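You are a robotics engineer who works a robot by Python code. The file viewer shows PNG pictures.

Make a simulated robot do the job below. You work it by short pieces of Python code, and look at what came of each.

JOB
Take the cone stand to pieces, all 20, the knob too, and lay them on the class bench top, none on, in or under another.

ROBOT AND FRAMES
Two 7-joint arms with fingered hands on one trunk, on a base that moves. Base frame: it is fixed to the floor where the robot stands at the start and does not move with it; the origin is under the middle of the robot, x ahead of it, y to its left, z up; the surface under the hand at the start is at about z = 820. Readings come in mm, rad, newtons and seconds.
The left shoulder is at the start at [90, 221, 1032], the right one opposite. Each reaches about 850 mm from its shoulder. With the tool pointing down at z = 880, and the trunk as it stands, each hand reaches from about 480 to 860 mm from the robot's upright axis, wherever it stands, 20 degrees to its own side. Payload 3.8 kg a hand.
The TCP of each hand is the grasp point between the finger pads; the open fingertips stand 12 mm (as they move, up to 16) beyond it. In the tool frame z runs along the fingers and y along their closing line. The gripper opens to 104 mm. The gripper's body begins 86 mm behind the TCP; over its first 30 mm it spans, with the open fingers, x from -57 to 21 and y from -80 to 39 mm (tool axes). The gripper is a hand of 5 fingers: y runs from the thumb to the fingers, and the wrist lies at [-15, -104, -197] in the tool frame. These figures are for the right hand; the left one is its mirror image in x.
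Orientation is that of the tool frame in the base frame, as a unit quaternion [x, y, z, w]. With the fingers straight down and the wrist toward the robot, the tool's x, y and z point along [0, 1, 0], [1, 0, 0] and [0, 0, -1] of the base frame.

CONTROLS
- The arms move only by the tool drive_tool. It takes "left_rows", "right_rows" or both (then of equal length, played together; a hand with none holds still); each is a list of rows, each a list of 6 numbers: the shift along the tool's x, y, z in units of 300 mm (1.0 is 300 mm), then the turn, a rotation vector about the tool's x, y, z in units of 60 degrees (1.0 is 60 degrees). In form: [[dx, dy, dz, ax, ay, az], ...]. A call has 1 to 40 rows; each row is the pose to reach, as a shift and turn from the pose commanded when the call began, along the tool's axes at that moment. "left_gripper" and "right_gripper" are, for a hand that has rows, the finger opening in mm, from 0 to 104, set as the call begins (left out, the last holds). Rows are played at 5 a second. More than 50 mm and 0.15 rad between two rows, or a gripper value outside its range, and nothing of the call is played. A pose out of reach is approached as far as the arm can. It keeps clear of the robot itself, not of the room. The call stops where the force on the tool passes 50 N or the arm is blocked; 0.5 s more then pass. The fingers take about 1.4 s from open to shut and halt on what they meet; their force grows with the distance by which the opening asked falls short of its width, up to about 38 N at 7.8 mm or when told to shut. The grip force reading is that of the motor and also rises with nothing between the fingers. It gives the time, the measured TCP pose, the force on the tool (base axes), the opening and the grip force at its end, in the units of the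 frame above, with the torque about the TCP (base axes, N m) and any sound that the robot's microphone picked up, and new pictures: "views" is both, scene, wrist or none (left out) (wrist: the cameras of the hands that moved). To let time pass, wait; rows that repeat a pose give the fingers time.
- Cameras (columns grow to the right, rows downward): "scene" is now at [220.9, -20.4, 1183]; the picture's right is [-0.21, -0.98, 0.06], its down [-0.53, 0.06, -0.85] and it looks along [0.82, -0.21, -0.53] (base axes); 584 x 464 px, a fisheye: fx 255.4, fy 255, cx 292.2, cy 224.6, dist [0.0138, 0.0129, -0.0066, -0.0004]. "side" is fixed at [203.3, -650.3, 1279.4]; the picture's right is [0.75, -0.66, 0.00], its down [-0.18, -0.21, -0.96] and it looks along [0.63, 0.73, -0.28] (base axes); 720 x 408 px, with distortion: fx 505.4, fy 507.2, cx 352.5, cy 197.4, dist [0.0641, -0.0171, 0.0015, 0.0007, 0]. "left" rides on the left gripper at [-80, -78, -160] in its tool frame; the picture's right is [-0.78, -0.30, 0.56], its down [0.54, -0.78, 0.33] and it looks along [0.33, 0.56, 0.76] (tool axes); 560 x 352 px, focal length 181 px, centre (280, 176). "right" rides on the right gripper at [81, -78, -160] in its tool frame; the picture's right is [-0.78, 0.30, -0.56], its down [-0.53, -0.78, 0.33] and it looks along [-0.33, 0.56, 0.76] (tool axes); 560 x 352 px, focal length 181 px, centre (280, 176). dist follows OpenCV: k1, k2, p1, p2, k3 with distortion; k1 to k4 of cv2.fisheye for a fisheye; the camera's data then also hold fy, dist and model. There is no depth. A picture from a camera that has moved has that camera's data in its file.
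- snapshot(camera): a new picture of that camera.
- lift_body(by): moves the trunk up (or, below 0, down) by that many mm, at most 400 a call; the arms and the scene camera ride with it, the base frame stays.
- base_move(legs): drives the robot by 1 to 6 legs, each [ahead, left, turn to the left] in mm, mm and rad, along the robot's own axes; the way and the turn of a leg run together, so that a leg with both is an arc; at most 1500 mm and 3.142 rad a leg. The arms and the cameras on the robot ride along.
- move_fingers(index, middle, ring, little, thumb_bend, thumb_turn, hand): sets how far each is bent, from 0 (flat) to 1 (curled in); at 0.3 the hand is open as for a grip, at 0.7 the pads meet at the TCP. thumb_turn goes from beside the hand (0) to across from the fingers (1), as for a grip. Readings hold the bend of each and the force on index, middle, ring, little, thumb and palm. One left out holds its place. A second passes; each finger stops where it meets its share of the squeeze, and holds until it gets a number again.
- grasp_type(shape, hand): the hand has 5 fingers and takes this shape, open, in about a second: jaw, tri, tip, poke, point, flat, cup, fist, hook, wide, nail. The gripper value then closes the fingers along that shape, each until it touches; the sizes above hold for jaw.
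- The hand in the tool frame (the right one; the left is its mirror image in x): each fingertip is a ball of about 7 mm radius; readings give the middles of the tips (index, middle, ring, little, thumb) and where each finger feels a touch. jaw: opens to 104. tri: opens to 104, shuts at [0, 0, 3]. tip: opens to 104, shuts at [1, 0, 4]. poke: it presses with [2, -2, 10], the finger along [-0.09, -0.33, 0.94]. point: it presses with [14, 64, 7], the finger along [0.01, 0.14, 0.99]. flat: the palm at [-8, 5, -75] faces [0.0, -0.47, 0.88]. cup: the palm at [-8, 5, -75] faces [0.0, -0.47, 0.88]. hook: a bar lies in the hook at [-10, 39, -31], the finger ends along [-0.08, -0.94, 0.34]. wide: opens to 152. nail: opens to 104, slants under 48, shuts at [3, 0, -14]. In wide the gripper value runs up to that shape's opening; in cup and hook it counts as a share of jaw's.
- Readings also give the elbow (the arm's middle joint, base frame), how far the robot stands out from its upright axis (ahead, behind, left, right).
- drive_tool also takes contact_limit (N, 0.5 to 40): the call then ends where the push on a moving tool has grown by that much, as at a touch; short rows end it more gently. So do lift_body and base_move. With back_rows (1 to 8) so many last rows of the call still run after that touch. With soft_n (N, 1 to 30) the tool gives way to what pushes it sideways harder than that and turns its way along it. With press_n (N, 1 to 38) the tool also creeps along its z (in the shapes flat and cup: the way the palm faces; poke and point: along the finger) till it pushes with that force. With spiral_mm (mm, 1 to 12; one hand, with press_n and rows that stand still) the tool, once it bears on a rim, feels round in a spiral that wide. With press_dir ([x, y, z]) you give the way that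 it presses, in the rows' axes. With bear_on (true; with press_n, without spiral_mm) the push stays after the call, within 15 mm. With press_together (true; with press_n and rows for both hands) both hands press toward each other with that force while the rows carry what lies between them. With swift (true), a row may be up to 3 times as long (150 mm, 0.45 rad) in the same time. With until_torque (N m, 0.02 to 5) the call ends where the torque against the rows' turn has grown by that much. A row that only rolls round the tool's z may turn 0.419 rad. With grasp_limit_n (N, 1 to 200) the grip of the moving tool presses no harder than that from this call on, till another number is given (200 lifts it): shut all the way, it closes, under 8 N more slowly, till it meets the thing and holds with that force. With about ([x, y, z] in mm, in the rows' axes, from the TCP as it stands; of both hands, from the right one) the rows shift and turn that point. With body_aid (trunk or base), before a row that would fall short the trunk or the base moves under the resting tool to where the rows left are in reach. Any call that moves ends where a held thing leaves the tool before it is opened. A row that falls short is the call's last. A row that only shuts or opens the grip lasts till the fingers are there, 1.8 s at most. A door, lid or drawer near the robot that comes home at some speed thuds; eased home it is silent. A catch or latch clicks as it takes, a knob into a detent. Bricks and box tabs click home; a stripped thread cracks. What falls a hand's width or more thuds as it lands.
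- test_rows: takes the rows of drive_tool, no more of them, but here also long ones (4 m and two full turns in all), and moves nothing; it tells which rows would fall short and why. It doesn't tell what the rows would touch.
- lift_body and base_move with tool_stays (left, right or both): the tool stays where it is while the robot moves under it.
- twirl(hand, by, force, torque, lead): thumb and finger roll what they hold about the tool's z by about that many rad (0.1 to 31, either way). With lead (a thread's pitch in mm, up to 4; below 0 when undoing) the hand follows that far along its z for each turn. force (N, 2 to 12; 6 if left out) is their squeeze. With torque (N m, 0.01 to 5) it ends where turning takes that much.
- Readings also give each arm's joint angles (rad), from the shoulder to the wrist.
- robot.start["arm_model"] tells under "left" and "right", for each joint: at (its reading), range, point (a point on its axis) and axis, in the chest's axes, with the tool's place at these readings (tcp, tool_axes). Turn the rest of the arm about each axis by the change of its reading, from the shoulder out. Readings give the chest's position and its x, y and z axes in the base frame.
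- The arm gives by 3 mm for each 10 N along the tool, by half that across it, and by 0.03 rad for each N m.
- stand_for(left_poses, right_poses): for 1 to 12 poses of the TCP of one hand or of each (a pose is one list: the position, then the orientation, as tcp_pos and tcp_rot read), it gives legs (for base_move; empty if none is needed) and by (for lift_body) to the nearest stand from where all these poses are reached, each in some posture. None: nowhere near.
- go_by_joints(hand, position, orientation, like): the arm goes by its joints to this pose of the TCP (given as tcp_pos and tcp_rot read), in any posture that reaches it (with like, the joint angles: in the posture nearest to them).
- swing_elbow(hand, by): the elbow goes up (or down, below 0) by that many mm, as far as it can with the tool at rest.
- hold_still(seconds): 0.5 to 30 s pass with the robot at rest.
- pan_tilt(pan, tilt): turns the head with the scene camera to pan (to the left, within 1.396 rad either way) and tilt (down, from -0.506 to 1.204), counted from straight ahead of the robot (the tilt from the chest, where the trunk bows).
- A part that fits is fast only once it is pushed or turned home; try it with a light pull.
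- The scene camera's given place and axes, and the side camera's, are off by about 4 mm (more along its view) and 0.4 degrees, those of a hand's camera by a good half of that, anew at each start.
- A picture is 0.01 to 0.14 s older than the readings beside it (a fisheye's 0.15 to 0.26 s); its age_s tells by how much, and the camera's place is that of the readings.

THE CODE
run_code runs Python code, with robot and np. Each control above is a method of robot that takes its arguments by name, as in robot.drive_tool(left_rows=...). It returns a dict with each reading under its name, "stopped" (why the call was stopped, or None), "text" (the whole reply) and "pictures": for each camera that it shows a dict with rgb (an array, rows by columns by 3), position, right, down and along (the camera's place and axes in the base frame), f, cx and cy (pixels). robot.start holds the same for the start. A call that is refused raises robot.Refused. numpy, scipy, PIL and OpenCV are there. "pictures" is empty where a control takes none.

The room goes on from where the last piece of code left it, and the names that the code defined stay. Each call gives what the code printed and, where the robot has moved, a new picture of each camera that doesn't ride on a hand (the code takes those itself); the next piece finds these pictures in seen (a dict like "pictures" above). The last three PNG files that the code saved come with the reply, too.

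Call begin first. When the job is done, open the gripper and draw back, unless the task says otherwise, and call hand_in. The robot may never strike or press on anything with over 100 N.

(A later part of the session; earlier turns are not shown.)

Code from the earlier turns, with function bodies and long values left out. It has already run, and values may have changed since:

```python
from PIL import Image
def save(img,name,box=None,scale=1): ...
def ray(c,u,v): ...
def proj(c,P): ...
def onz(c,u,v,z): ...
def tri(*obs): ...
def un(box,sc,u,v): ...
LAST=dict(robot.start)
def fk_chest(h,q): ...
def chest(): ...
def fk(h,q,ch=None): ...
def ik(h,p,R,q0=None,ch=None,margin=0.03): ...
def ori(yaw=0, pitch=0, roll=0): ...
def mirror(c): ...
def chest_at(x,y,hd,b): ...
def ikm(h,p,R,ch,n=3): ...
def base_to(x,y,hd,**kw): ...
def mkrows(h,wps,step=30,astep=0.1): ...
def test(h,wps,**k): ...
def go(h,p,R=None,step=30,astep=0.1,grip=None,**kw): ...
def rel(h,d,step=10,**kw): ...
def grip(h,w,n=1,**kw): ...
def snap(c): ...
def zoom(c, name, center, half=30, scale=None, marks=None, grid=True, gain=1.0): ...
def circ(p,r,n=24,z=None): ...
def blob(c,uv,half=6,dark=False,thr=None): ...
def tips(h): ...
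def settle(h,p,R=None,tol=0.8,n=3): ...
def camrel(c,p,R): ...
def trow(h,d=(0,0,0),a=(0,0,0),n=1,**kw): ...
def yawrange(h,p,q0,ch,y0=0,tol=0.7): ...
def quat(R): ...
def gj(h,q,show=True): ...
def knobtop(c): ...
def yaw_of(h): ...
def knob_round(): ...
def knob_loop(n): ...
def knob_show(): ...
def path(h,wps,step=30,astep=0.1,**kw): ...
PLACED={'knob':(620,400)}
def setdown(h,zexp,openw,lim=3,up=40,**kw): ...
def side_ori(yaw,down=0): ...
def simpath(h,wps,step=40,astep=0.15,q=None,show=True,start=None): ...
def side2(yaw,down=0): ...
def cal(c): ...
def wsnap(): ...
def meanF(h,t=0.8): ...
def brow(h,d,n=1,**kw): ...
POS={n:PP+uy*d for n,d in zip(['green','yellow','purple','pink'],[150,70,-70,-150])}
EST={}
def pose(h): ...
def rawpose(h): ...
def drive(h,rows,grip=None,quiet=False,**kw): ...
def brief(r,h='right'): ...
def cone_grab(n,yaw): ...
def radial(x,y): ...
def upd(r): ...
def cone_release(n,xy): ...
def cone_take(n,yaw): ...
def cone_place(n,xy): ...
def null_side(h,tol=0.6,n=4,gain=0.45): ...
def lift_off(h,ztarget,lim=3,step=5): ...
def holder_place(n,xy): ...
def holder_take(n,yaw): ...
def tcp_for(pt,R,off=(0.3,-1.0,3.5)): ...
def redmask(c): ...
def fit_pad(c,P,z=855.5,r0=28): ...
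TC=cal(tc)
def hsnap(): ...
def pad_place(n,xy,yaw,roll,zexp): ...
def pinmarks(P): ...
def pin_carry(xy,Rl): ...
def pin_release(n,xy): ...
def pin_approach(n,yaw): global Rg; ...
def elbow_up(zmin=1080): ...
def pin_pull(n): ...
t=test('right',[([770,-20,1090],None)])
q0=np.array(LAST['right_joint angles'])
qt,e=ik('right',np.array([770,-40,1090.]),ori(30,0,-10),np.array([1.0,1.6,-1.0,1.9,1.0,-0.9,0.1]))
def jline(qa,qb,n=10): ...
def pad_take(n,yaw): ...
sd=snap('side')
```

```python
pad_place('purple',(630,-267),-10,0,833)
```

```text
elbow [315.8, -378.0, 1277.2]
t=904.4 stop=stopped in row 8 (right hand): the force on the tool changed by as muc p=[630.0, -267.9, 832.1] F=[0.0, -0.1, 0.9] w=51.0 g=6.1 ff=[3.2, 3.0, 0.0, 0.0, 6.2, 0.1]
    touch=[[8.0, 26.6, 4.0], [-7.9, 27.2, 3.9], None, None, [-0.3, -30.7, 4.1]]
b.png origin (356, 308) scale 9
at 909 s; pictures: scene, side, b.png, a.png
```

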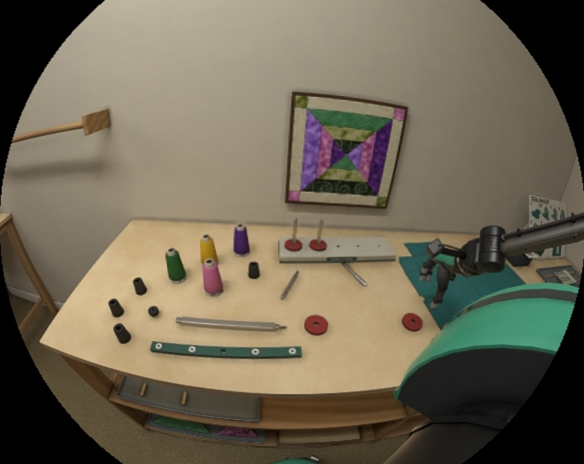

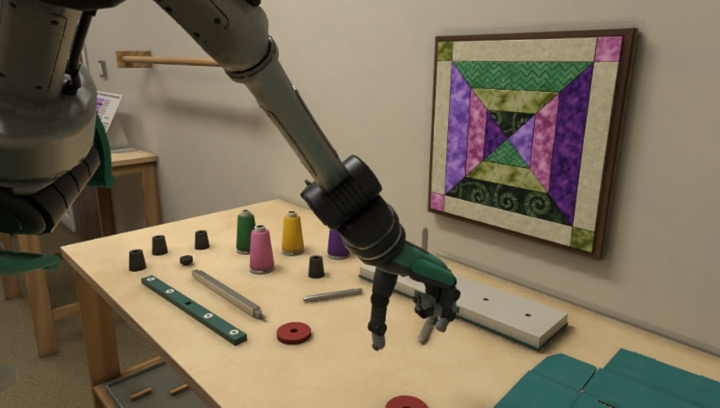

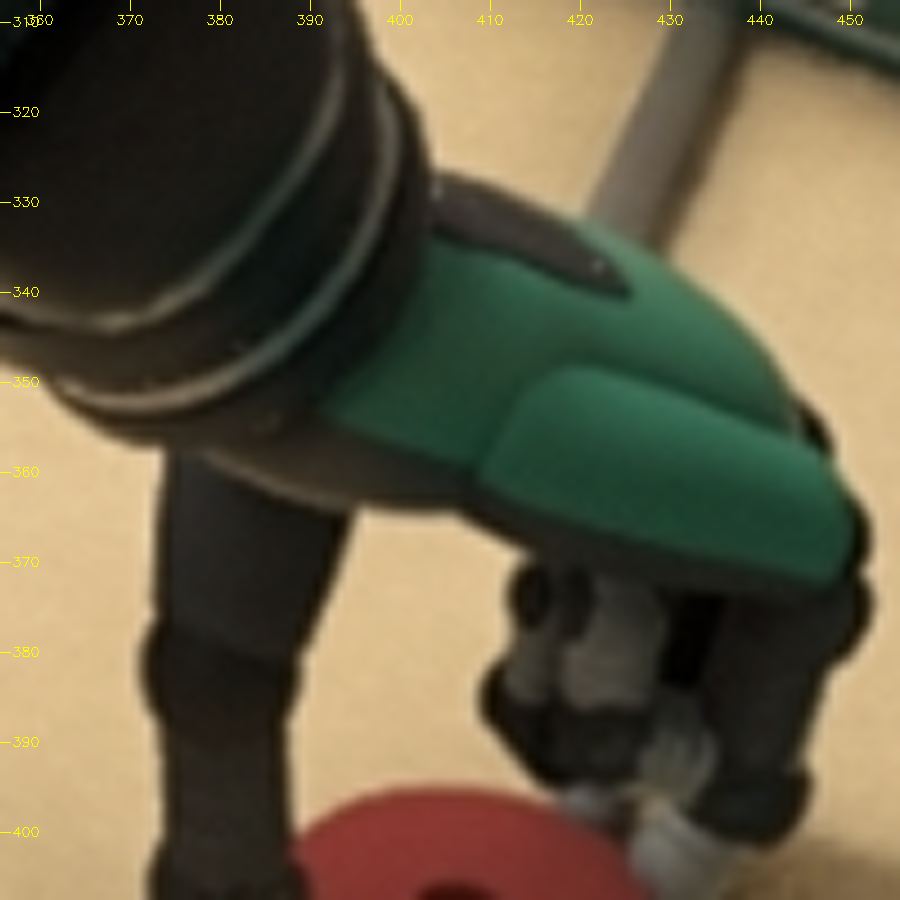

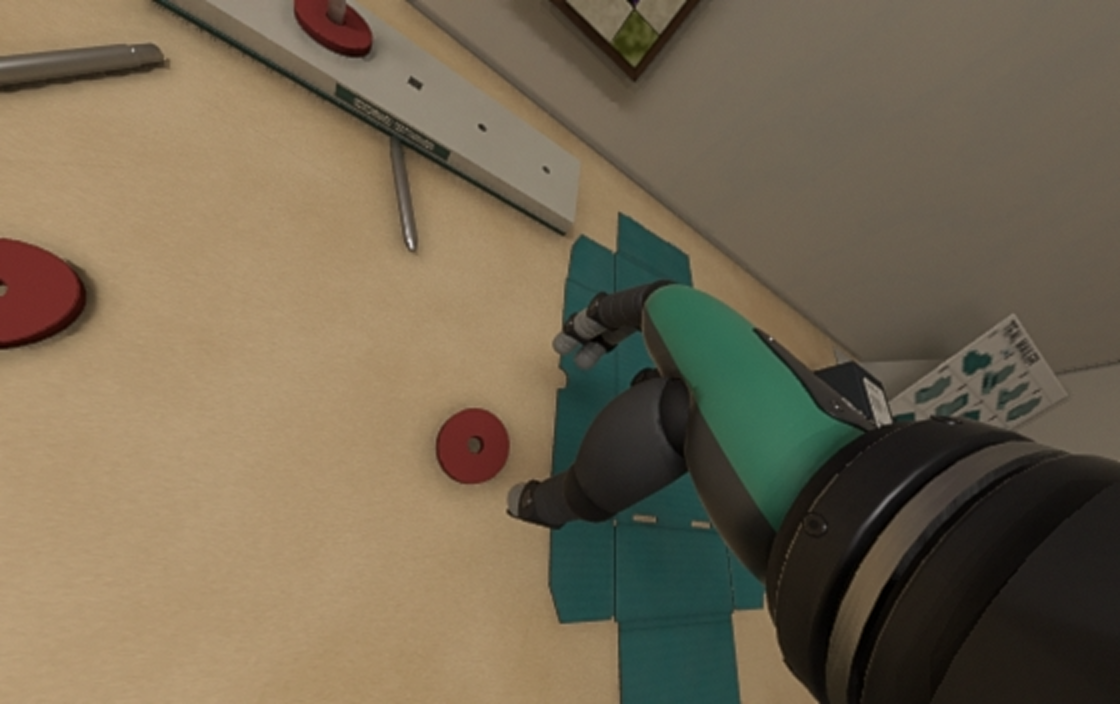

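```python
Rq=ori(-61)
W=[([760,-190,960],ori(-30)),([815,-147,905],Rq)]
print(test('right',W+[([815,-147,830],Rq),([780,-215,830],ori(-68))])['text'])
r=path('right',W,step=25,grip=34);print(r['right_joint angles'],r['right_elbow'])
c=hsnap();zoom(c,'a.png',[823,-143,826],60,gain=1.2,marks=[[768.2,-172.9,826],[870.3,-116.8,826]])
```

```text
every row is in reach
right fingertips at the last pose, as now bent (base frame): [[806.0, -255.0, 825.0], [789.0, -261.0, 825.0], [755.0, -219.0, 885.0], [743.0, -221.0, 891.0], [764.0, -173.0, 826.0]]
t=911.9 stop= p=[815.2, -146.5, 902.3] F=[0.8, 0.6, -0.8] w=33.7 g=0.1 ff=[0.0, 0.1, 0.0, 0.0, 0.1, 0.1]
[0.665, 1.154, -0.475, 1.559, 0.576, -1.829, 1.726] [499.7, -269.0, 1078.8]
a.png origin (181, 154) scale 7
at 912 s; pictures: scene, side, a.png
```

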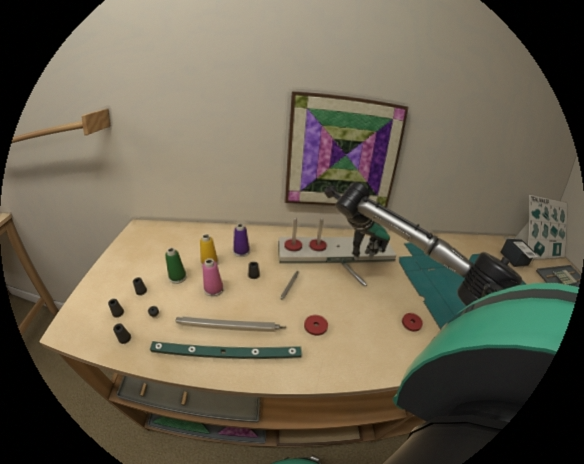

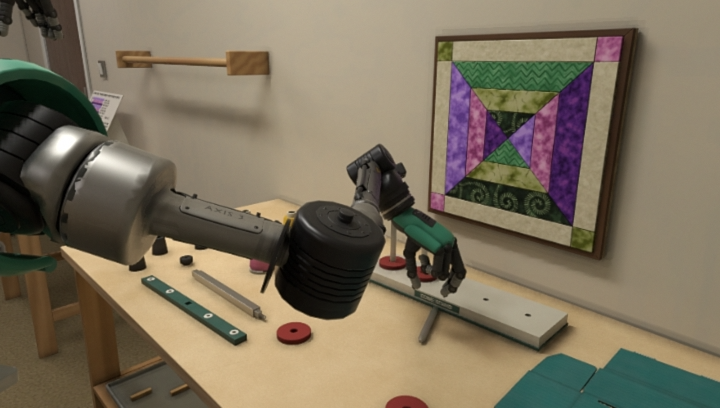

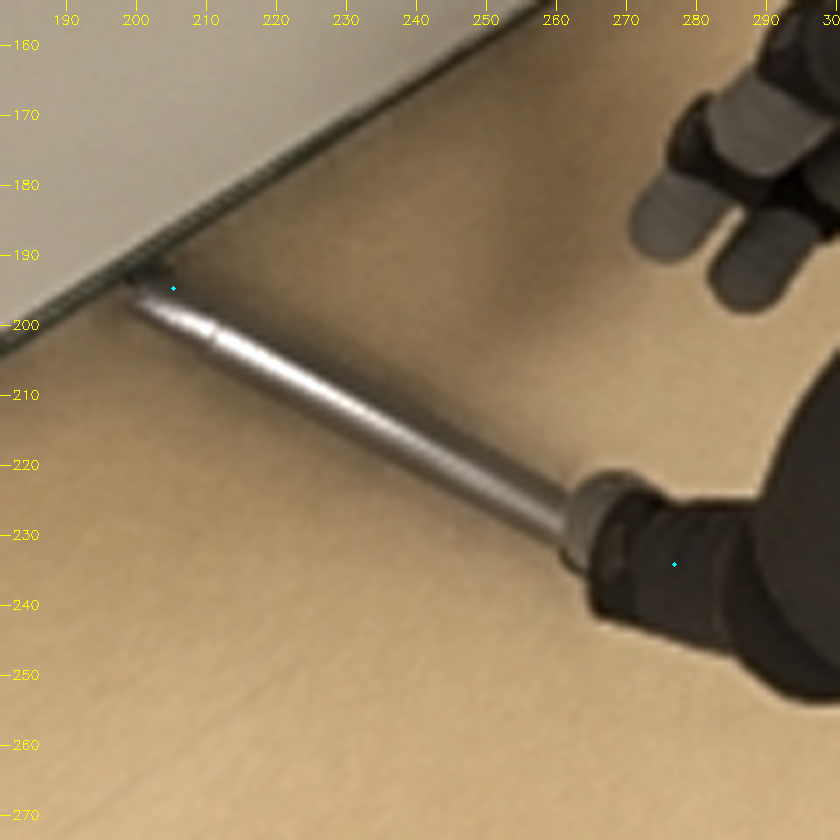

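```python
A=onz(c,211,201.3,826.5);B=onz(c,258,226.6,826.5);d=(A-B)/np.linalg.norm(A-B);print(A,B,np.degrees(np.arctan2(d[1],d[0])))
M=A-d*48;yw=np.degrees(np.arctan2(d[1],d[0]))-90;Rq=ori(yw);off=(0,-1.5,3.5)
r=go('right',tcp_for([M[0],M[1],840],Rq,off),Rq,step=8,contact_limit=2.5,quiet=True)
r=go('right',tcp_for([M[0],M[1],822],Rq,off),Rq,step=1.5,contact_limit=2)
r=grip('right',0,n=5,grasp_limit_n=5);print(r['right_fingertips'])
c=hsnap();zoom(c,'a.png',(265,205),60,gain=1.3)
```

```text
[ 859.35 -118.07  826.5 ] [ 795.3  -153.63  826.5 ] 29.042137804115637
t=917.4 stop=stopped in row 10 (right hand): the force on the tool changed by as mu p=[820.4, -142.8, 831.9] F=[-0.8, 0.1, 1.0] w=33.5 g=0.1 ff=[0.1, 0.5, 0.1, 0.0, 0.3, 0.0]
    touch=[None, [-14.1, 22.3, 11.6], None, None, [3.6, -29.1, 11.7]]
t=918.9 stop= p=[817.9, -142.6, 833.0] F=[-0.07, 0.24, 1.57] w=5.3 g=4.9 ff=[2.5, 1.6, 0.0, 0.1, 4.9, 0.0]
    touch=[[8.7, 2.1, 5.2], [-7.7, 2.7, 5.0], None, None, [0.8, -9.9, 6.5]]
[[9.1, 7.9, 4.4], [-9.7, 8.2, 4.1], [-24.8, -6.6, -55.8], [-36.3, -7.9, -62.2], [-0.5, -13.4, 2.8]]
a.png origin (205, 145) scale 7
at 919 s; pictures: scene, side, a.png
```

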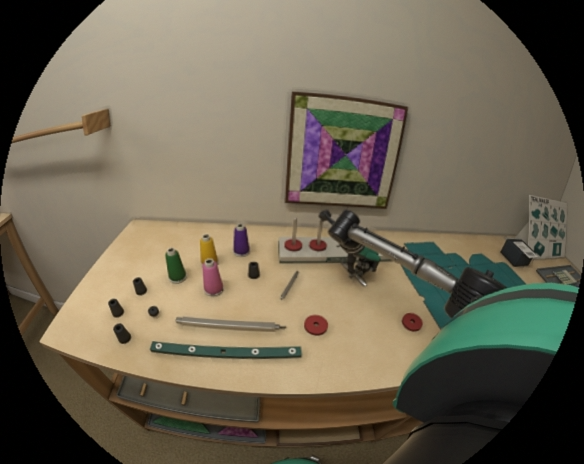

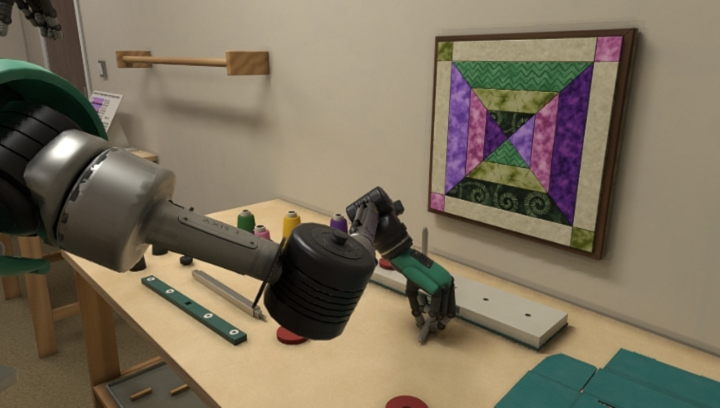

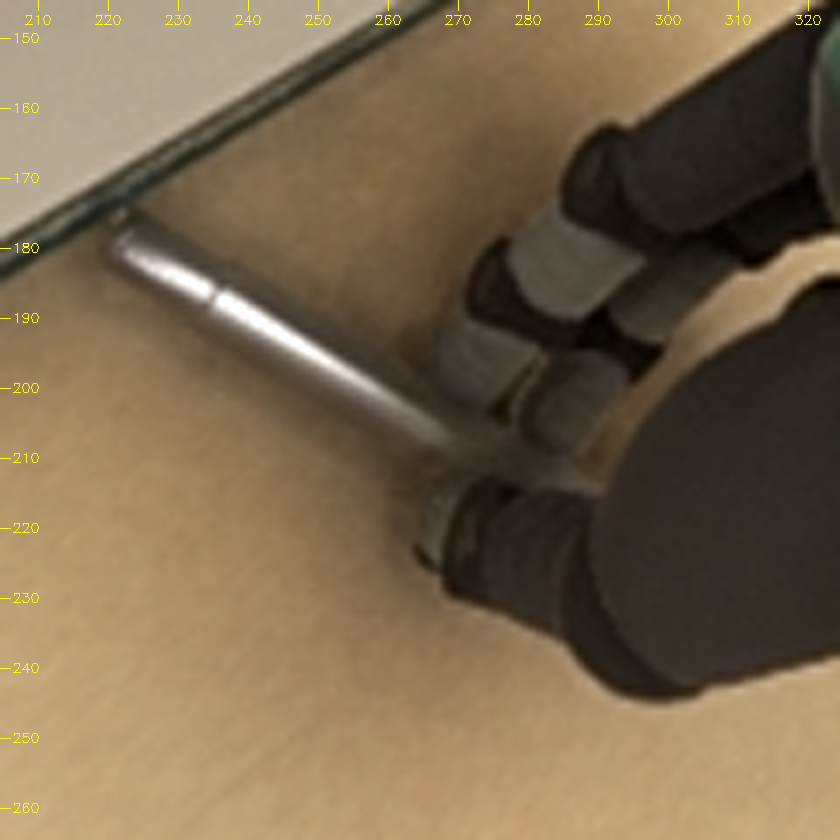

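```python
p=pose('right')[0]
r=path('right',[(p-d*6+[0,0,3],None,2),(p-d*25+[0,0,5],None,5),([782,-205,838],ori(-68),8)],astep=0.03,contact_limit=4)
assert not r['stopped'] and r['right_width']>3
def pin_release(n,xy):
    r=setdown('right',831,60,lim=2.5);assert r['stopped'] and 'force' in r['stopped'] and r['right_width']>3
    grip('right',0,n=3,grasp_limit_n=3,quiet=True)
    grip('right',16,n=6,quiet=True)
    ca=hsnap()
    upd(robot.hold_still(seconds=1.5))
    r=rel('right',[0,0,1.0],quiet=True)
    grip('right',24,n=5,quiet=True)
    cb_=hsnap()
    r=rel('right',[0,0,20],step=3,quiet=True)
    r=rel('right',[0,0,70],step=20,quiet=True)
    PLACED['pin '+n]=xy
    c=hsnap();upd(robot.hold_still(seconds=2));c2_=hsnap()
    a=zoom(ca,None,(275,200),45,gain=1.5,scale=6);b=zoom(cb_,None,(275,200),45,gain=1.5,scale=6)
    Image.fromarray(np.hstack([a,b])).save('a.png')
    a=zoom(c,None,[xy[0],xy[1],826],60,gain=1.3,scale=5);b=zoom(c2_,None,[xy[0],xy[1],826],60,gain=1.3,scale=5)
    Image.fromarray(np.hstack([a,b])).save('b.png')
pin_release('purple',(782,-205))
print(LAST['right_elbow'],LAST['right_joint angles'])
```

```text
t=923.0 stop= p=[781.1, -205.3, 837.3] F=[-0.6, -0.5, -0.2] w=5.3 g=4.9 ff=[3.2, 2.5, 0.0, 0.0, 5.3, 0.1]
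    touch=[[8.8, 2.2, 5.3], [-7.7, 2.6, 4.8], None, None, [1.1, -7.9, 5.0]]
t=924.6 stop=stopped in row 5 (right hand): the force on the tool changed by as muc p=[781.1, -205.5, 833.1] F=[-0.4, 0.9, 0.8] w=5.4 g=5.0 ff=[3.4, 2.4, 0.0, 0.0, 5.7, 0.0]
    touch=[[8.9, 2.9, 5.1], [-7.8, 2.7, 4.9], None, None, [1.0, -9.4, 5.2]]
[469.7, -322.1, 1135.1] [0.337, 1.433, -0.271, 1.707, 0.826, -1.777, 1.901]
at 937 s; pictures: scene, side, a.png, b.png
```

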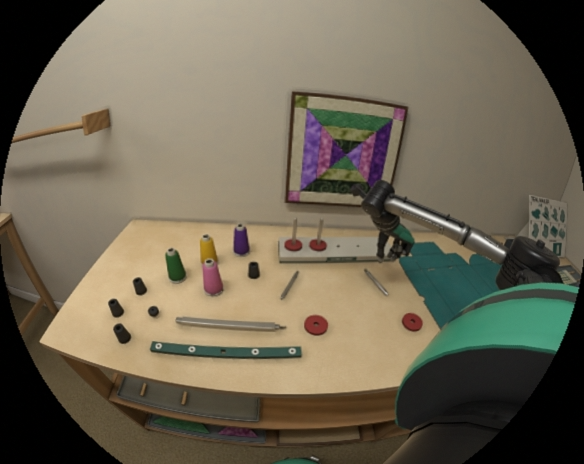

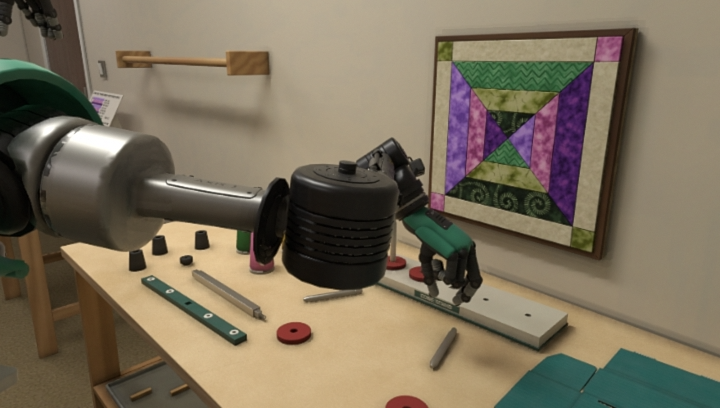

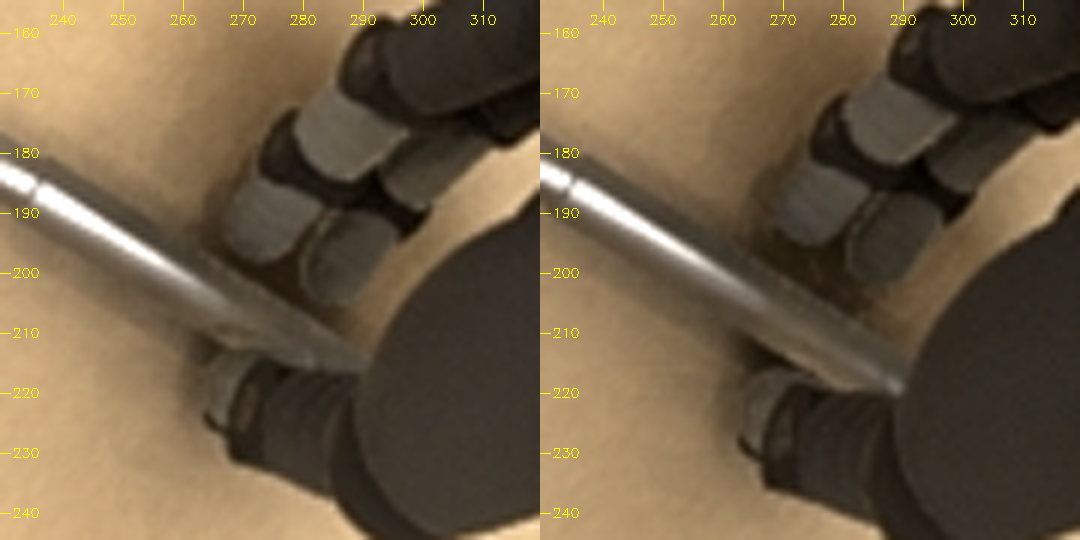

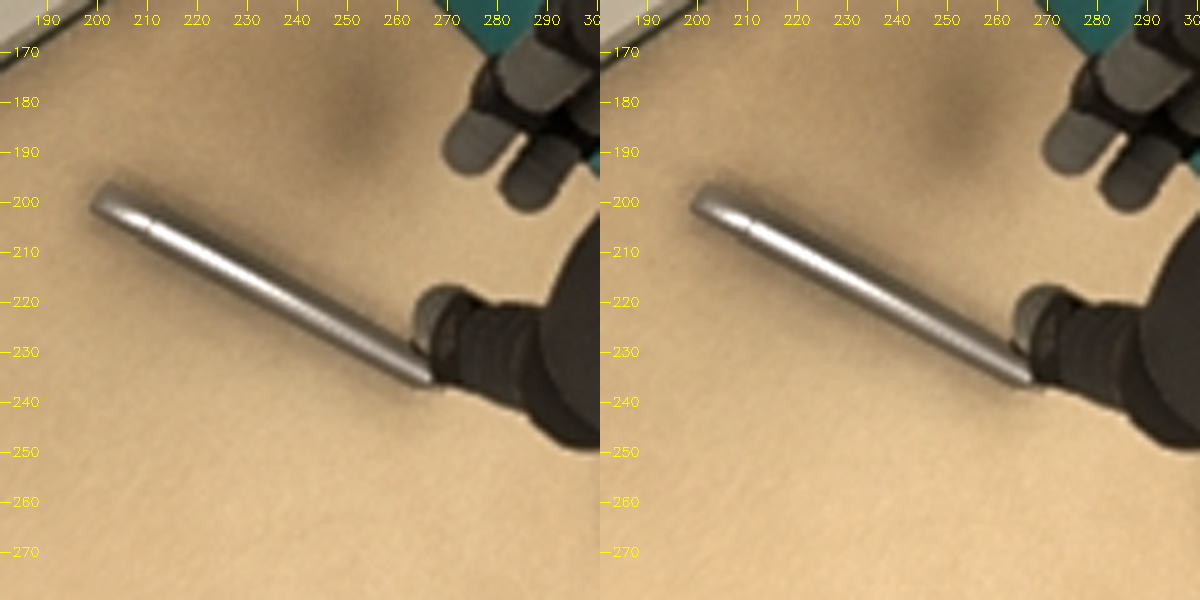

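```python
OFFP=np.array([0.0,-1.2,3.3])
POS['yellow']=np.array([927.6,-33.6,0]);POS['green']=np.array([920.6,46.0,0])
r=path('right',[([800,-150,990],ori(-35))],step=25,quiet=True)
r=upd(robot.grasp_type(shape='tip',hand='right'))
for n,yw,xy,yl in [('yellow',-15,(765,-95),55),('green',-10,(770,-20),60)]:
    P=POS[n];Rg=ori(yw,0,45)
    W=[([810,P[1],1000],Rg),(tcp_for(P+[0,0,985],Rg,OFFP),Rg),(tcp_for(P+[0,0,890],Rg,OFFP),Rg),(tcp_for(P+[0,0,945],Rg,OFFP),Rg),([830,P[1]-10,935],ori(-10,0,25)),([xy[0]+20,xy[1],900],ori(20,0,-10)),([xy[0],xy[1],860],ori(yl,0,-45)),([xy[0],xy[1],830],ori(yl,0,-45))]
    simpath('right',W)
```

```text
[ 810.   -33.6 1000. ] err 0.0 q [ 0.65  1.85 -0.83  1.95  0.97 -0.37  1.88] elbow [ 430. -350. 1234.]
[928.16 -36.16 987.33] err 0.0 q [ 0.81  1.36 -0.7   1.38  1.33 -0.58  1.13] elbow [ 493. -300. 1128.]
[928.16 -36.16 892.33] err 0.0 q [ 0.7   1.26 -0.76  1.27  1.31 -0.39  1.09] elbow [ 496. -286. 1096.]
[928.16 -36.16 947.33] err 0.0 q [ 0.75  1.33 -0.72  1.35  1.31 -0.5   1.13] elbow [ 494. -296. 1116.]
[830.  -43.6 935. ] err 0.0 q [ 0.69  1.58 -0.77  1.78  1.06 -0.73  1.38] elbow [ 466. -332. 1171.]
[785. -95. 900.] err 0.0 q [ 0.64  1.65 -0.79  1.9   0.96 -0.87  0.77] elbow [ 457. -338. 1186.]
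[765. -95. 860.] err 0.0 q [ 0.49  1.69 -0.97  2.1   0.09 -0.75  0.75] elbow [ 453. -341. 1189.]
[765. -95. 830.] err 0.0 q [ 0.47  1.62 -1.    2.04 -0.   -0.76  0.8 ] elbow [ 459. -337. 1169.]
[ 810.   46. 1000.] err 0.0 q [ 0.43  1.57 -0.45  1.92  0.96 -0.58  1.73] elbow [ 467. -330. 1170.]
[921.38  43.49 987.33] err 0.0 q [ 0.8   1.13 -0.53  1.37  1.13 -0.74  1.11] elbow [ 513. -257. 1083.]
[921.38  43.49 892.33] err 0.0 q [ 0.69  1.04 -0.57  1.26  1.11 -0.54  1.05] elbow [ 506. -246. 1053.]
[921.38  43.49 947.33] err 0.0 q [ 0.75  1.1  -0.54  1.34  1.12 -0.65  1.1 ] elbow [ 510. -255. 1071.]
[830.  36. 935.] err 0.0 q [ 0.68  1.27 -0.59  1.76  0.84 -1.    1.4 ] elbow [ 495. -290. 1102.]
[790. -20. 900.] err 0.0 q [ 0.71  1.36 -0.72  1.86  0.81 -1.13  0.76] elbow [ 490. -302. 1119.]
[770. -20. 860.] err 0.0 q [ 0.54  1.46 -0.9   2.06  0.18 -0.84  0.5 ] elbow [ 473. -321. 1133.]
[770. -20. 830.] err 0.0 q [ 0.51  1.41 -0.92  2.    0.09 -0.82  0.54] elbow [ 475. -316. 1116.]
at 940 s; pictures: scene, side
```

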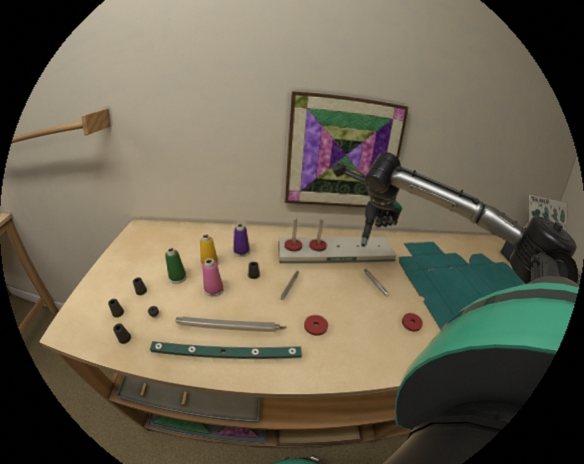

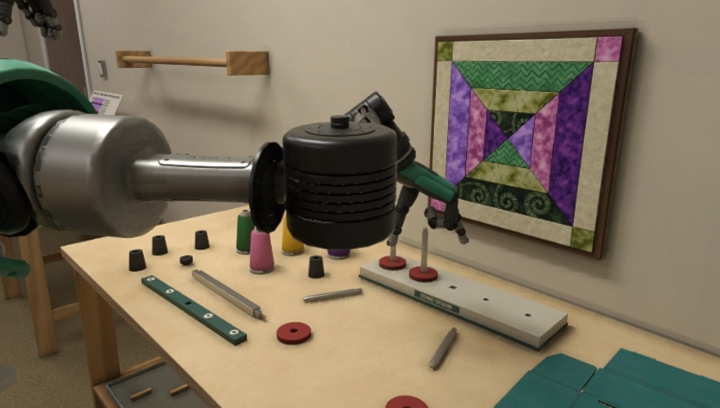

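```python
def pin_offset(c):
    # pin edges against the red pad; returns lateral offset (mm, along d) from the wanted line
    m=redmask(c);p,R=pose('right');u_=np.array([np.sin(np.pi/4),0,-np.cos(np.pi/4)]);d_=np.array([np.cos(np.pi/4),0,np.sin(np.pi/4)])
    res=[]
    for s_ in (-2,-6,-10,-14,-18):
        X=p+R@(OFFP+u_*s_);uv=proj(c,X)[0];uv2=proj(c,X+R@d_)[0];ax=proj(c,X+R@u_)[0]-uv
        row=m[int(round((uv[1]+.5)*4-.5))];i=int(round((uv[0]+.5)*4-.5))
        if row[i]: continue
        a=i;b=i
        while a>i-40 and not row[a]: a-=1
        while b<i+40 and not row[b]: b+=1
        if a<=i-40 or b>=i+40: continue
        mid=((a+b)/2+.5)/4-.5;dd=uv2-uv;k=dd[0]-dd[1]*ax[0]/ax[1]
        res.append(((mid-uv[0])/k,(b-a)/4))
    return res
def pin_approach(n,yaw):
    global Rg
    Rg=ori(yaw,0,45);P=POS[n]
    W=[([840,P[1],1000],Rg),(tcp_for(P+[0,0,985],Rg,OFFP),Rg)]
    t=test('right',W+[(tcp_for(P+[0,0,890],Rg,OFFP),Rg)],step=40,astep=0.14)['text'];assert t.startswith('every row'),t
    r=path('right',W,step=30,astep=0.1,grip=45,grasp_limit_n=12,quiet=True);assert not r['stopped']
    r=go('right',tcp_for(P+[0,0,925],Rg,OFFP),Rg,step=10,contact_limit=3,quiet=True);assert not r['stopped']
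    r=go('right',tcp_for(P+[0,0,890],Rg,OFFP),Rg,step=6,contact_limit=3);assert not r['stopped']
    print(r['right_joint angles'],r['right_elbow'])
    c=hsnap();print('pad fit',fit_pad(c,P),pin_offset(c))
    zoom(c,'a.png',(280,205),50,marks=np.vstack([pinmarks(P),tips('right')[[0,4]]]),gain=1.3)
pin_approach('yellow',-15)
```

```text
t=950.2 stop= p=[929.5, -37.8, 891.6] F=[-0.1, 0.3, 0.2] w=45.4 g=0.1 ff=[0.0, 0.0, 0.0, 0.0, 0.0, 0.1]
[0.569, 1.203, -0.541, 1.267, 1.276, -0.452, 1.028] [489.5, -281.9, 1077.2]
pad fit (array([928.36, -33.37,   0.  ]), np.float64(27.90058705400981), 185) [(np.float64(1.0677353282633133), 12.75), (np.float64(1.0939545613585568), 12.5), (np.float64(1.0954207124929394), 12.25), (np.float64(1.0721354911288872), 12.0), (np.float64(1.1899290434276466), 11.5)]
a.png origin (230, 155) scale 9
at 950 s; pictures: scene, side, a.png
```

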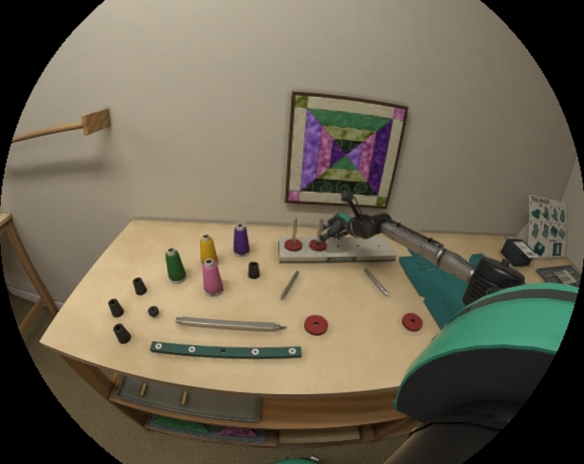

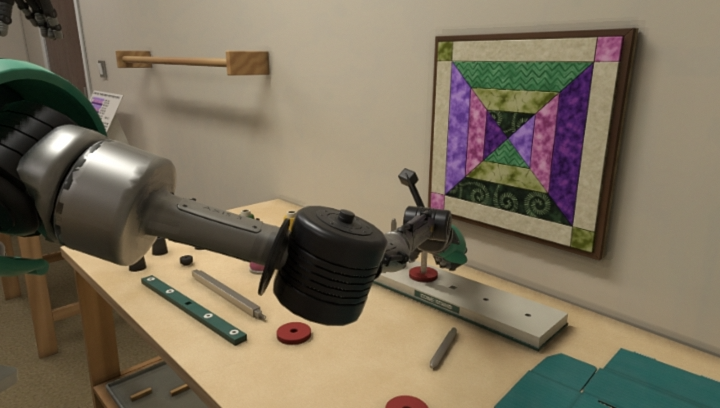

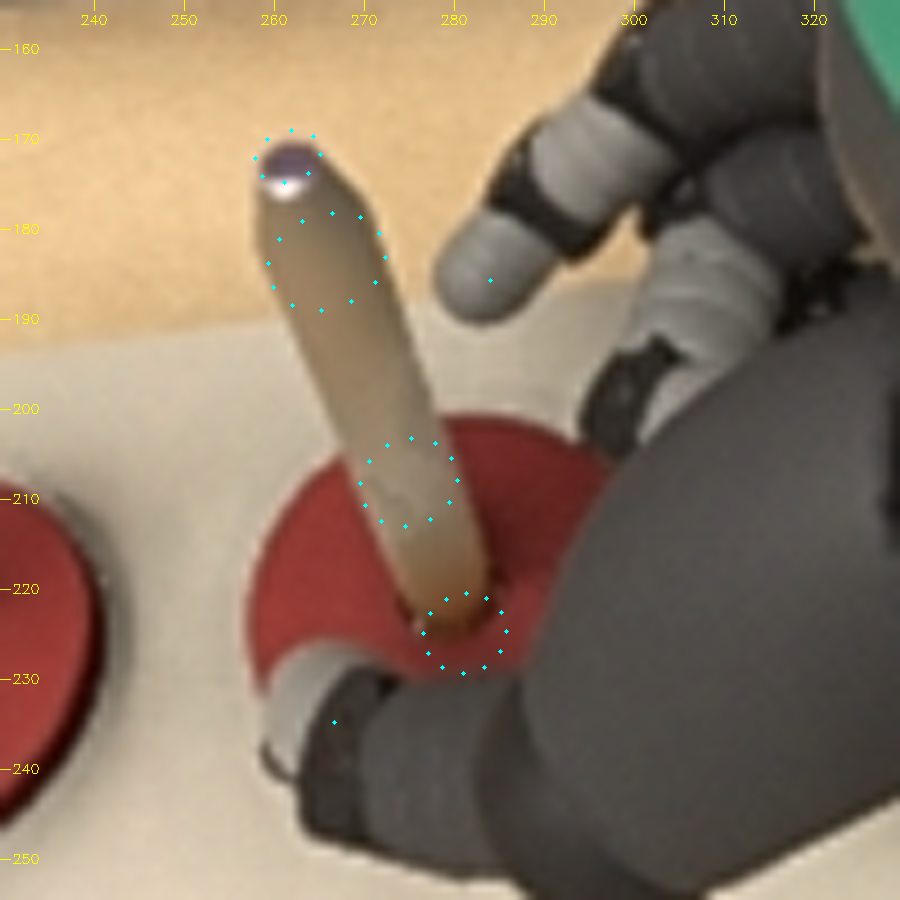

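```python
d_=np.array([np.cos(np.pi/4),0,np.sin(np.pi/4)])
def pin_pull(n):
    P=POS[n]
    o=np.mean([x[0] for x in pin_offset(hsnap())])
    trow('right',d_*np.clip(o-0.2,-2,2),n=2,quiet=True)
    print('offset',o,'->',np.mean([x[0] for x in pin_offset(hsnap())]))
    r=grip('right',0,n=6,grasp_limit_n=13);print(r['right_fingertips'][0],r['right_fingertips'][4])
    assert 4<r['right_width']<11
    for i in range(7):
        r=brow('right',[0,0,1.5],n=2,quiet=True)
        F,T=meanF('right',0.5);print(F,rawpose('right')[0],LAST['right_width'],LAST['right_fingertips'][0])
        assert F[2]>-13 and LAST['right_width']>4
        if np.hypot(F[0],F[1])>1.0: brow('right',[F[0]*0.3,F[1]*0.3,0],n=1,quiet=True)
    assert F[2]>-5
    r=grip('right',0,n=4,grasp_limit_n=7);print(r['right_fingertips'][0],r['right_fingertips'][4])
    c=hsnap();zoom(c,'a.png',(280,205),50,gain=1.3,marks=pose('right')[0]+pose('right')[1]@OFFP)
    print(pin_offset(c))
pin_pull('yellow')
```

```text
offset 1.1350234970589015 -> -1.1485611843502408
t=954.5 stop= p=[929.0, -31.6, 893.9] F=[0.58, 1.28, 0.43] w=4.8 g=13.2 ff=[11.6, 0.0, 0.0, 0.0, 9.1, 0.1]
    touch=[[0.1, 2.0, -1.8], None, None, None, [0.3, -7.7, -3.0]]
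[1.9, 3.0, 2.9] [3.2, -9.9, 2.1]
[ 2.72  6.39 -0.1 ] [929.2 -31.4 893.9] 5.3 [1.9, 3.0, 2.9]
[-0.13  4.53 -0.94] [929.6 -29.3 894.8] 5.1 [1.9, 1.5, 2.1]
[ 0.96  5.33 -2.52] [928.9 -28.8 894.8] 4.4 [1.7, 1.8, 2.3]
[ 0.75  4.05 -4.27] [929.7 -27.7 895.4] 4.4 [1.7, 1.8, 2.3]
[ 0.88  3.75 -3.03] [930.7 -27.5 896.2] 1.0 [4.3, 1.7, 3.0]
Traceback (most recent call last):
  File "code87", line 19, in <module>
    pin_pull('yellow')
    ~~~~~~~~^^^^^^^^^^
  File "code87", line 13, in pin_pull
    assert F[2]>-13 and LAST['right_width']>4
           ^^^^^^^^^^^^^^^^^^^^^^^^^^^^^^^^^^
AssertionError
at 962 s; pictures: scene, side
```

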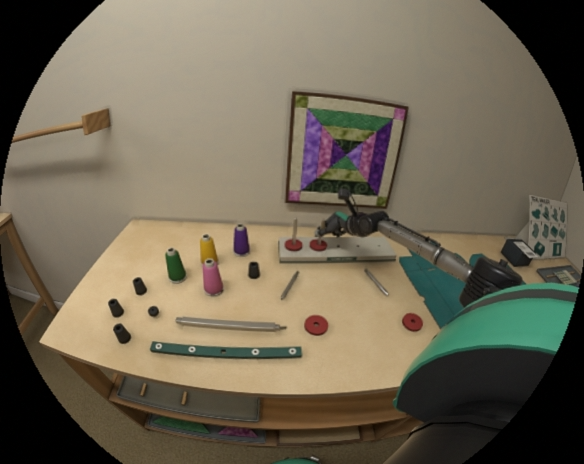

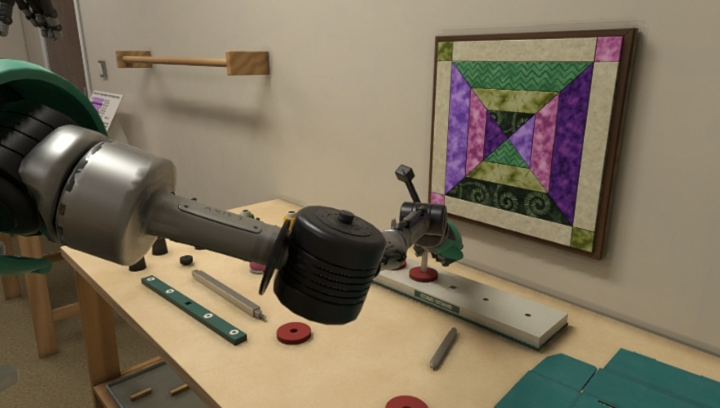

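```python
r=grip('right',45,n=6);EST.clear()
upd(robot.hold_still(seconds=0.6))
c=hsnap();P=POS['yellow'];print(fit_pad(c,P),pin_offset(c),pose('right')[0],LAST['right_joint angles'],LAST['chest position'])
zoom(c,'a.png',(280,205),50,marks=np.vstack([pinmarks(P),tips('right')[[0,4]]]),gain=1.3)
sd=snap('side');zoom(sd,'b.png',P+[0,0,890],50,gain=1.3)
```

```text
t=965.9 stop= p=[927.8, -25.9, 897.2] F=[0.26, 0.35, -0.12] w=44.6 g=0.0 ff=[0.1, 0.1, 0.0, 0.1, 0.0, 0.0]
(array([929.07, -31.38,   0.  ]), np.float64(25.698788181816436), 109) [] [927.8 -25.9 897.2] [0.595, 1.187, -0.543, 1.276, 1.225, -0.482, 1.066] [121.9, 54.2, 1179.3]
a.png origin (230, 155) scale 9
b.png origin (374, 205) scale 9
at 967 s; pictures: scene, side, a.png, b.png
```

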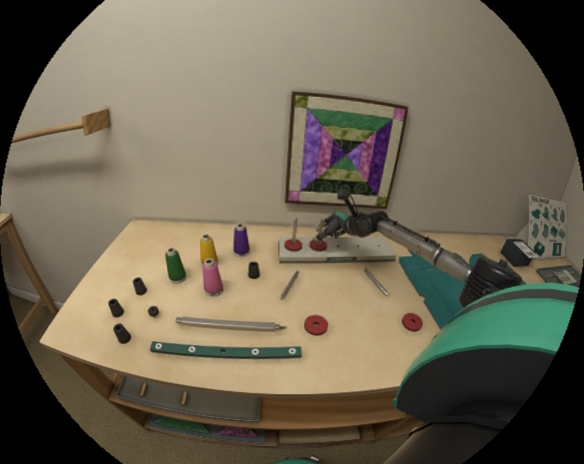

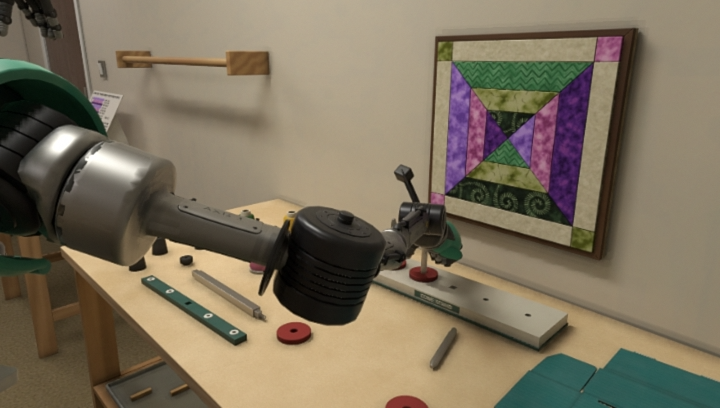

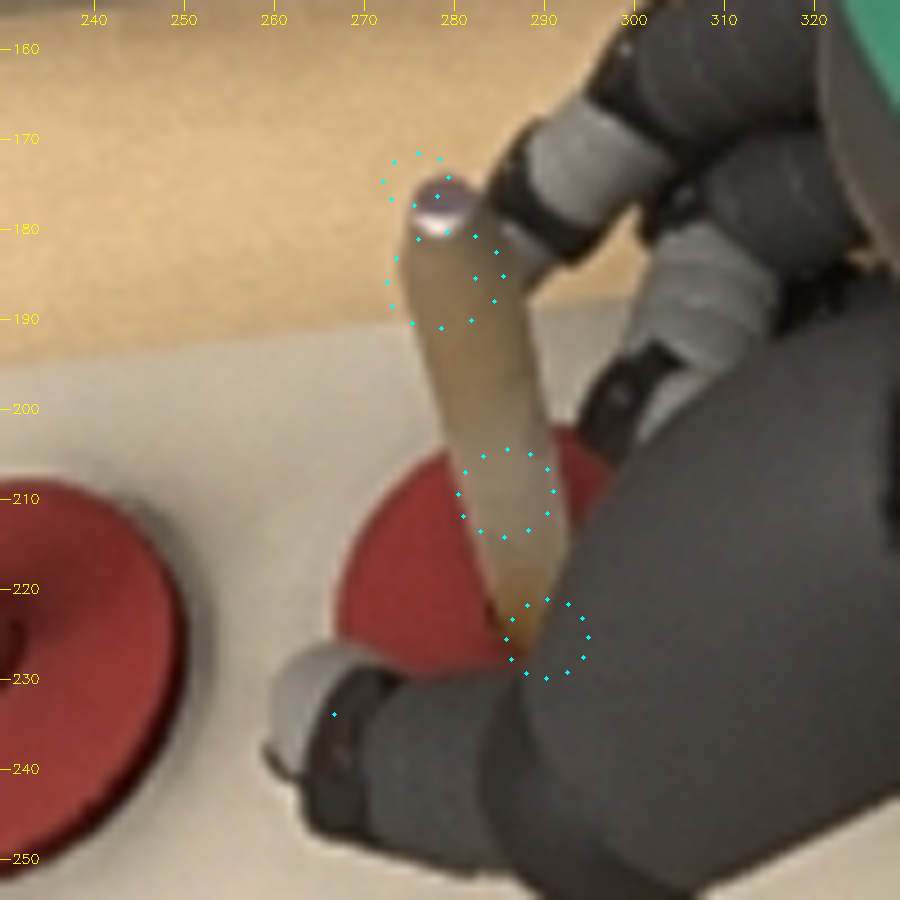

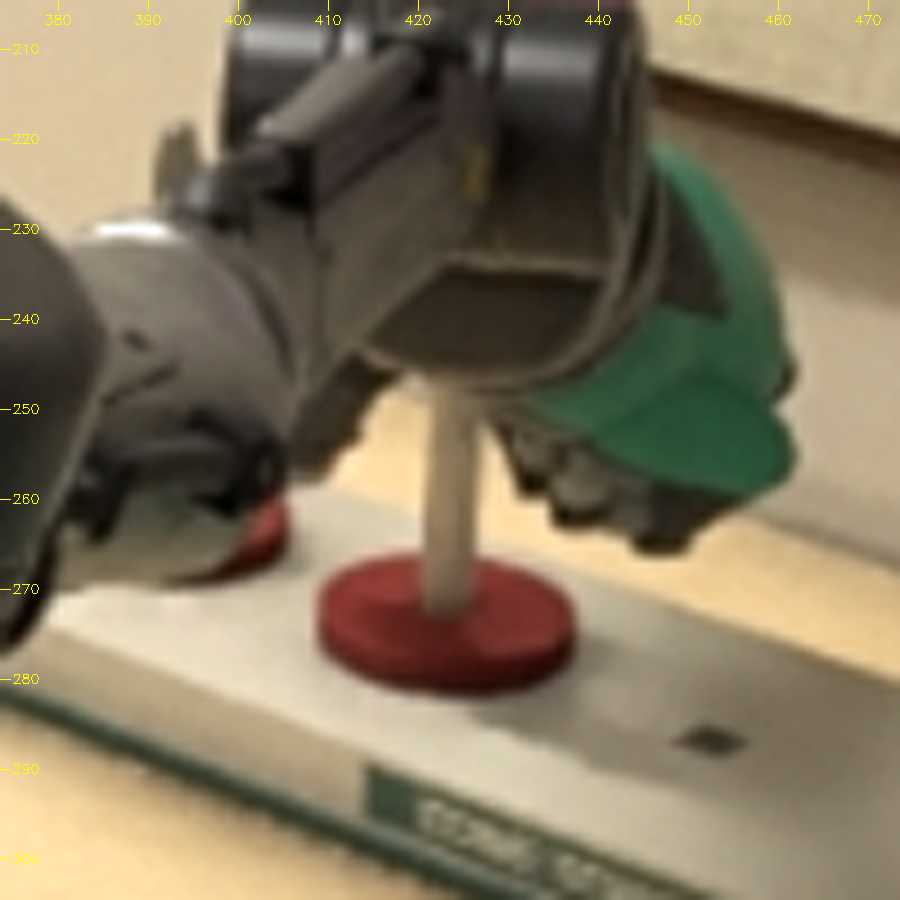

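```python
OFFT=np.array([0,-1.8,4.0])
for n,yw,xy,yl in [('yellow',-45,(795,-105),-75),('green',-35,(795,-25),-75)]:
    P=POS[n];Rg=ori(yw,0,85);zt=Rg[:,2]
    W=[(P+[-60,-50,1000],ori(-30,0,45)),(tcp_for(P+[0,0,960],Rg,OFFT)-zt*50,Rg),(tcp_for(P+[0,0,922],Rg,OFFT)-zt*40,Rg),(tcp_for(P+[0,0,922],Rg,OFFT),Rg),(tcp_for(P+[0,0,975],Rg,OFFT),Rg),([820,P[1]-50,970],Rg),([xy[0],xy[1],900],ori(-60,0,30)),([xy[0],xy[1],860],ori(yl,0,-5)),([xy[0],xy[1],830],ori(yl,0,-5))]
    simpath('right',W);print(test('right',W,step=45,astep=0.14)['text'])
```

```text
[ 867.6  -83.6 1000. ] err 0.0 q [ 0.48  1.8  -0.66  1.82  0.82 -0.51  2.14] elbow [ 445. -342. 1229.]
[890.83 -72.91 964.71] err 57.4 q [ 2.39  1.84 -2.54  1.86 -0.07 -0.52  2.97] elbow [ 415. -360. 1117.]
[897.88 -65.87 925.83] err 78.8 q [ 2.31  1.75 -2.54  1.81  0.01 -0.5   2.97] elbow [ 431. -354. 1134.]
[926.06 -37.69 922.35] err 86.6 q [ 0.14  0.71  0.04  1.47 -0.73 -0.36  2.97] elbow [ 416. -244.  955.]
[926.06 -37.69 975.35] err 0.0 q [ 0.12  0.87  0.01  1.59 -0.5  -0.48  2.9 ] elbow [ 431. -274.  988.]
[820.  -83.6 970. ] err 0.0 q [-0.43  0.75  0.39  1.99 -0.55 -0.5   2.91] elbow [ 327. -324.  985.]
[ 795. -105.  900.] err 0.0 q [-0.59  1.61  0.35  2.    0.6  -1.32  2.55] elbow [ 472. -327. 1174.]
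[ 795. -105.  860.] err 0.0 q [-1.06  2.21  0.59  1.39  1.48 -1.46  2.27] elbow [ 556. -190. 1225.]
[ 795. -105.  830.] err 0.0 q [-1.12  2.26  0.55  1.34  1.52 -1.37  2.29] elbow [ 561. -175. 1216.]
every row is in reach
right fingertips at the last pose, as now bent (base frame): [[804.0, -135.0, 830.0], [791.0, -105.0, 881.0], [776.0, -106.0, 891.0], [766.0, -107.0, 898.0], [789.0, -77.0, 831.0]]
[ 860.6   -4.  1000. ] err 0.0 q [ 0.39  1.47 -0.35  1.86  0.69 -0.85  2.04] elbow [ 473. -324. 1145.]
[891.22   0.9  964.71] err 0.0 q [ 0.04  0.91 -0.01  1.66 -0.53 -0.36  2.97] elbow [ 422. -287.  993.]
[896.93   9.06 925.83] err 0.0 q [ 0.1   0.75 -0.    1.54 -0.69 -0.27  2.97] elbow [ 414. -256.  961.]
[919.79  41.7  922.35] err 0.0 q [ 0.27  0.69 -0.1   1.42 -0.7  -0.27  2.93] elbow [ 436. -223.  956.]
[919.79  41.7  975.35] err 0.0 q [ 0.29  0.88 -0.19  1.54 -0.47 -0.39  2.88] elbow [ 455. -254.  992.]
[820.  -4. 970.] err 0.0 q [-0.28  0.85  0.19  1.95 -0.55 -0.46  2.94] elbow [ 368. -316.  991.]
[795. -25. 900.] err 0.0 q [ 0.38  1.02 -0.34  1.94  0.25 -1.67  2.21] elbow [ 473. -268. 1026.]
[795. -25. 860.] err 0.0 q [ 1.15  0.85 -1.07  1.26  0.73 -1.98  2.1 ] elbow [ 550. -167. 1079.]
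[795. -25. 830.] err 0.0 q [ 1.11  0.83 -1.09  1.21  0.72 -1.92  2.12] elbow [ 547. -162. 1069.]
every row is in reach
right fingertips at the last pose, as now bent (base frame): [[805.0, -55.0, 830.0], [792.0, -25.0, 881.0], [776.0, -26.0, 890.0], [766.0, -27.0, 898.0], [790.0, 3.0, 831.0]]
at 967 s; pictures: scene, side
```

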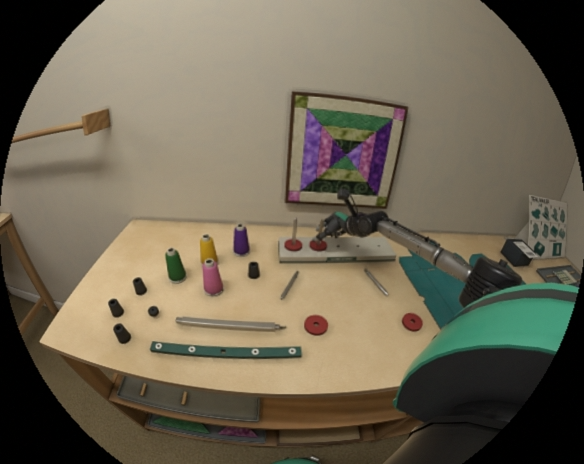

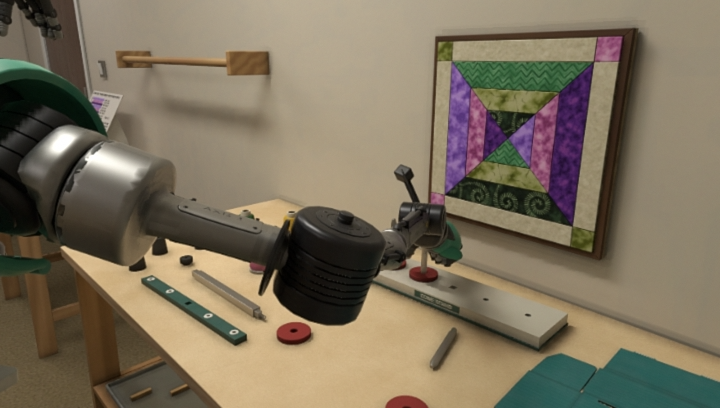

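```python
OFFP=np.array([0.8,-1.2,4.1])
Rg=ori(-15,0,45);P=POS['yellow']
def centre_pin(n_it=4,tol=0.5):
    for i in range(n_it):
        upd(robot.hold_still(seconds=0.8))
        res=pin_offset(hsnap());o=np.mean([x[0] for x in res]);print('  offset',round(o,2),len(res),rawpose('right')[0])
        if abs(o)<tol: return o
        trow('right',d_*np.clip(o*0.7,-2,2),n=2,quiet=True)
    return o
def touch_report():
    ft=np.array(LAST['right_fingertips']);t=LAST['right_touch']
    print('  tips',ft[0],ft[4],'touch',t[0],t[4],'w',LAST['right_width'],'F',LAST['right_mean force'])
r=go('right',tcp_for(P+[0,0,890],Rg,OFFP),Rg,step=3,contact_limit=3)
centre_pin()
r=grip('right',0,n=6,grasp_limit_n=5,quiet=True);touch_report()
c=hsnap();zoom(c,'a.png',(280,205),50,gain=1.3,marks=pose('right')[0]+pose('right')[1]@OFFP);print(pin_offset(c))
```

```text
t=967.9 stop= p=[930.3, -39.4, 896.1] F=[0.1, -1.0, 0.5] w=44.6 g=0.0 ff=[0.1, 0.0, 0.0, 0.0, 0.0, 0.0]
  offset 2.49 4 [930.2 -39.1 896.3]
  offset 1.47 4 [931.5 -39.1 896.8]
  offset 1.51 4 [931.4 -39.1 896.8]
  offset 0.37 4 [932.5 -37.6 896.5]
  tips [1.9 6.4 4. ] [  0.4 -16.6   3.7] touch [1.2, 0.8, 4.4] [-1.2, -10.1, 1.7] w 4.4 F [-0.13, 0.2, 0.08]
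a.png origin (230, 155) scale 9
[(np.float64(0.025511365685646874), 12.75), (np.float64(0.5133498898288206), 12.75)]
at 976 s; pictures: scene, side, a.png
```

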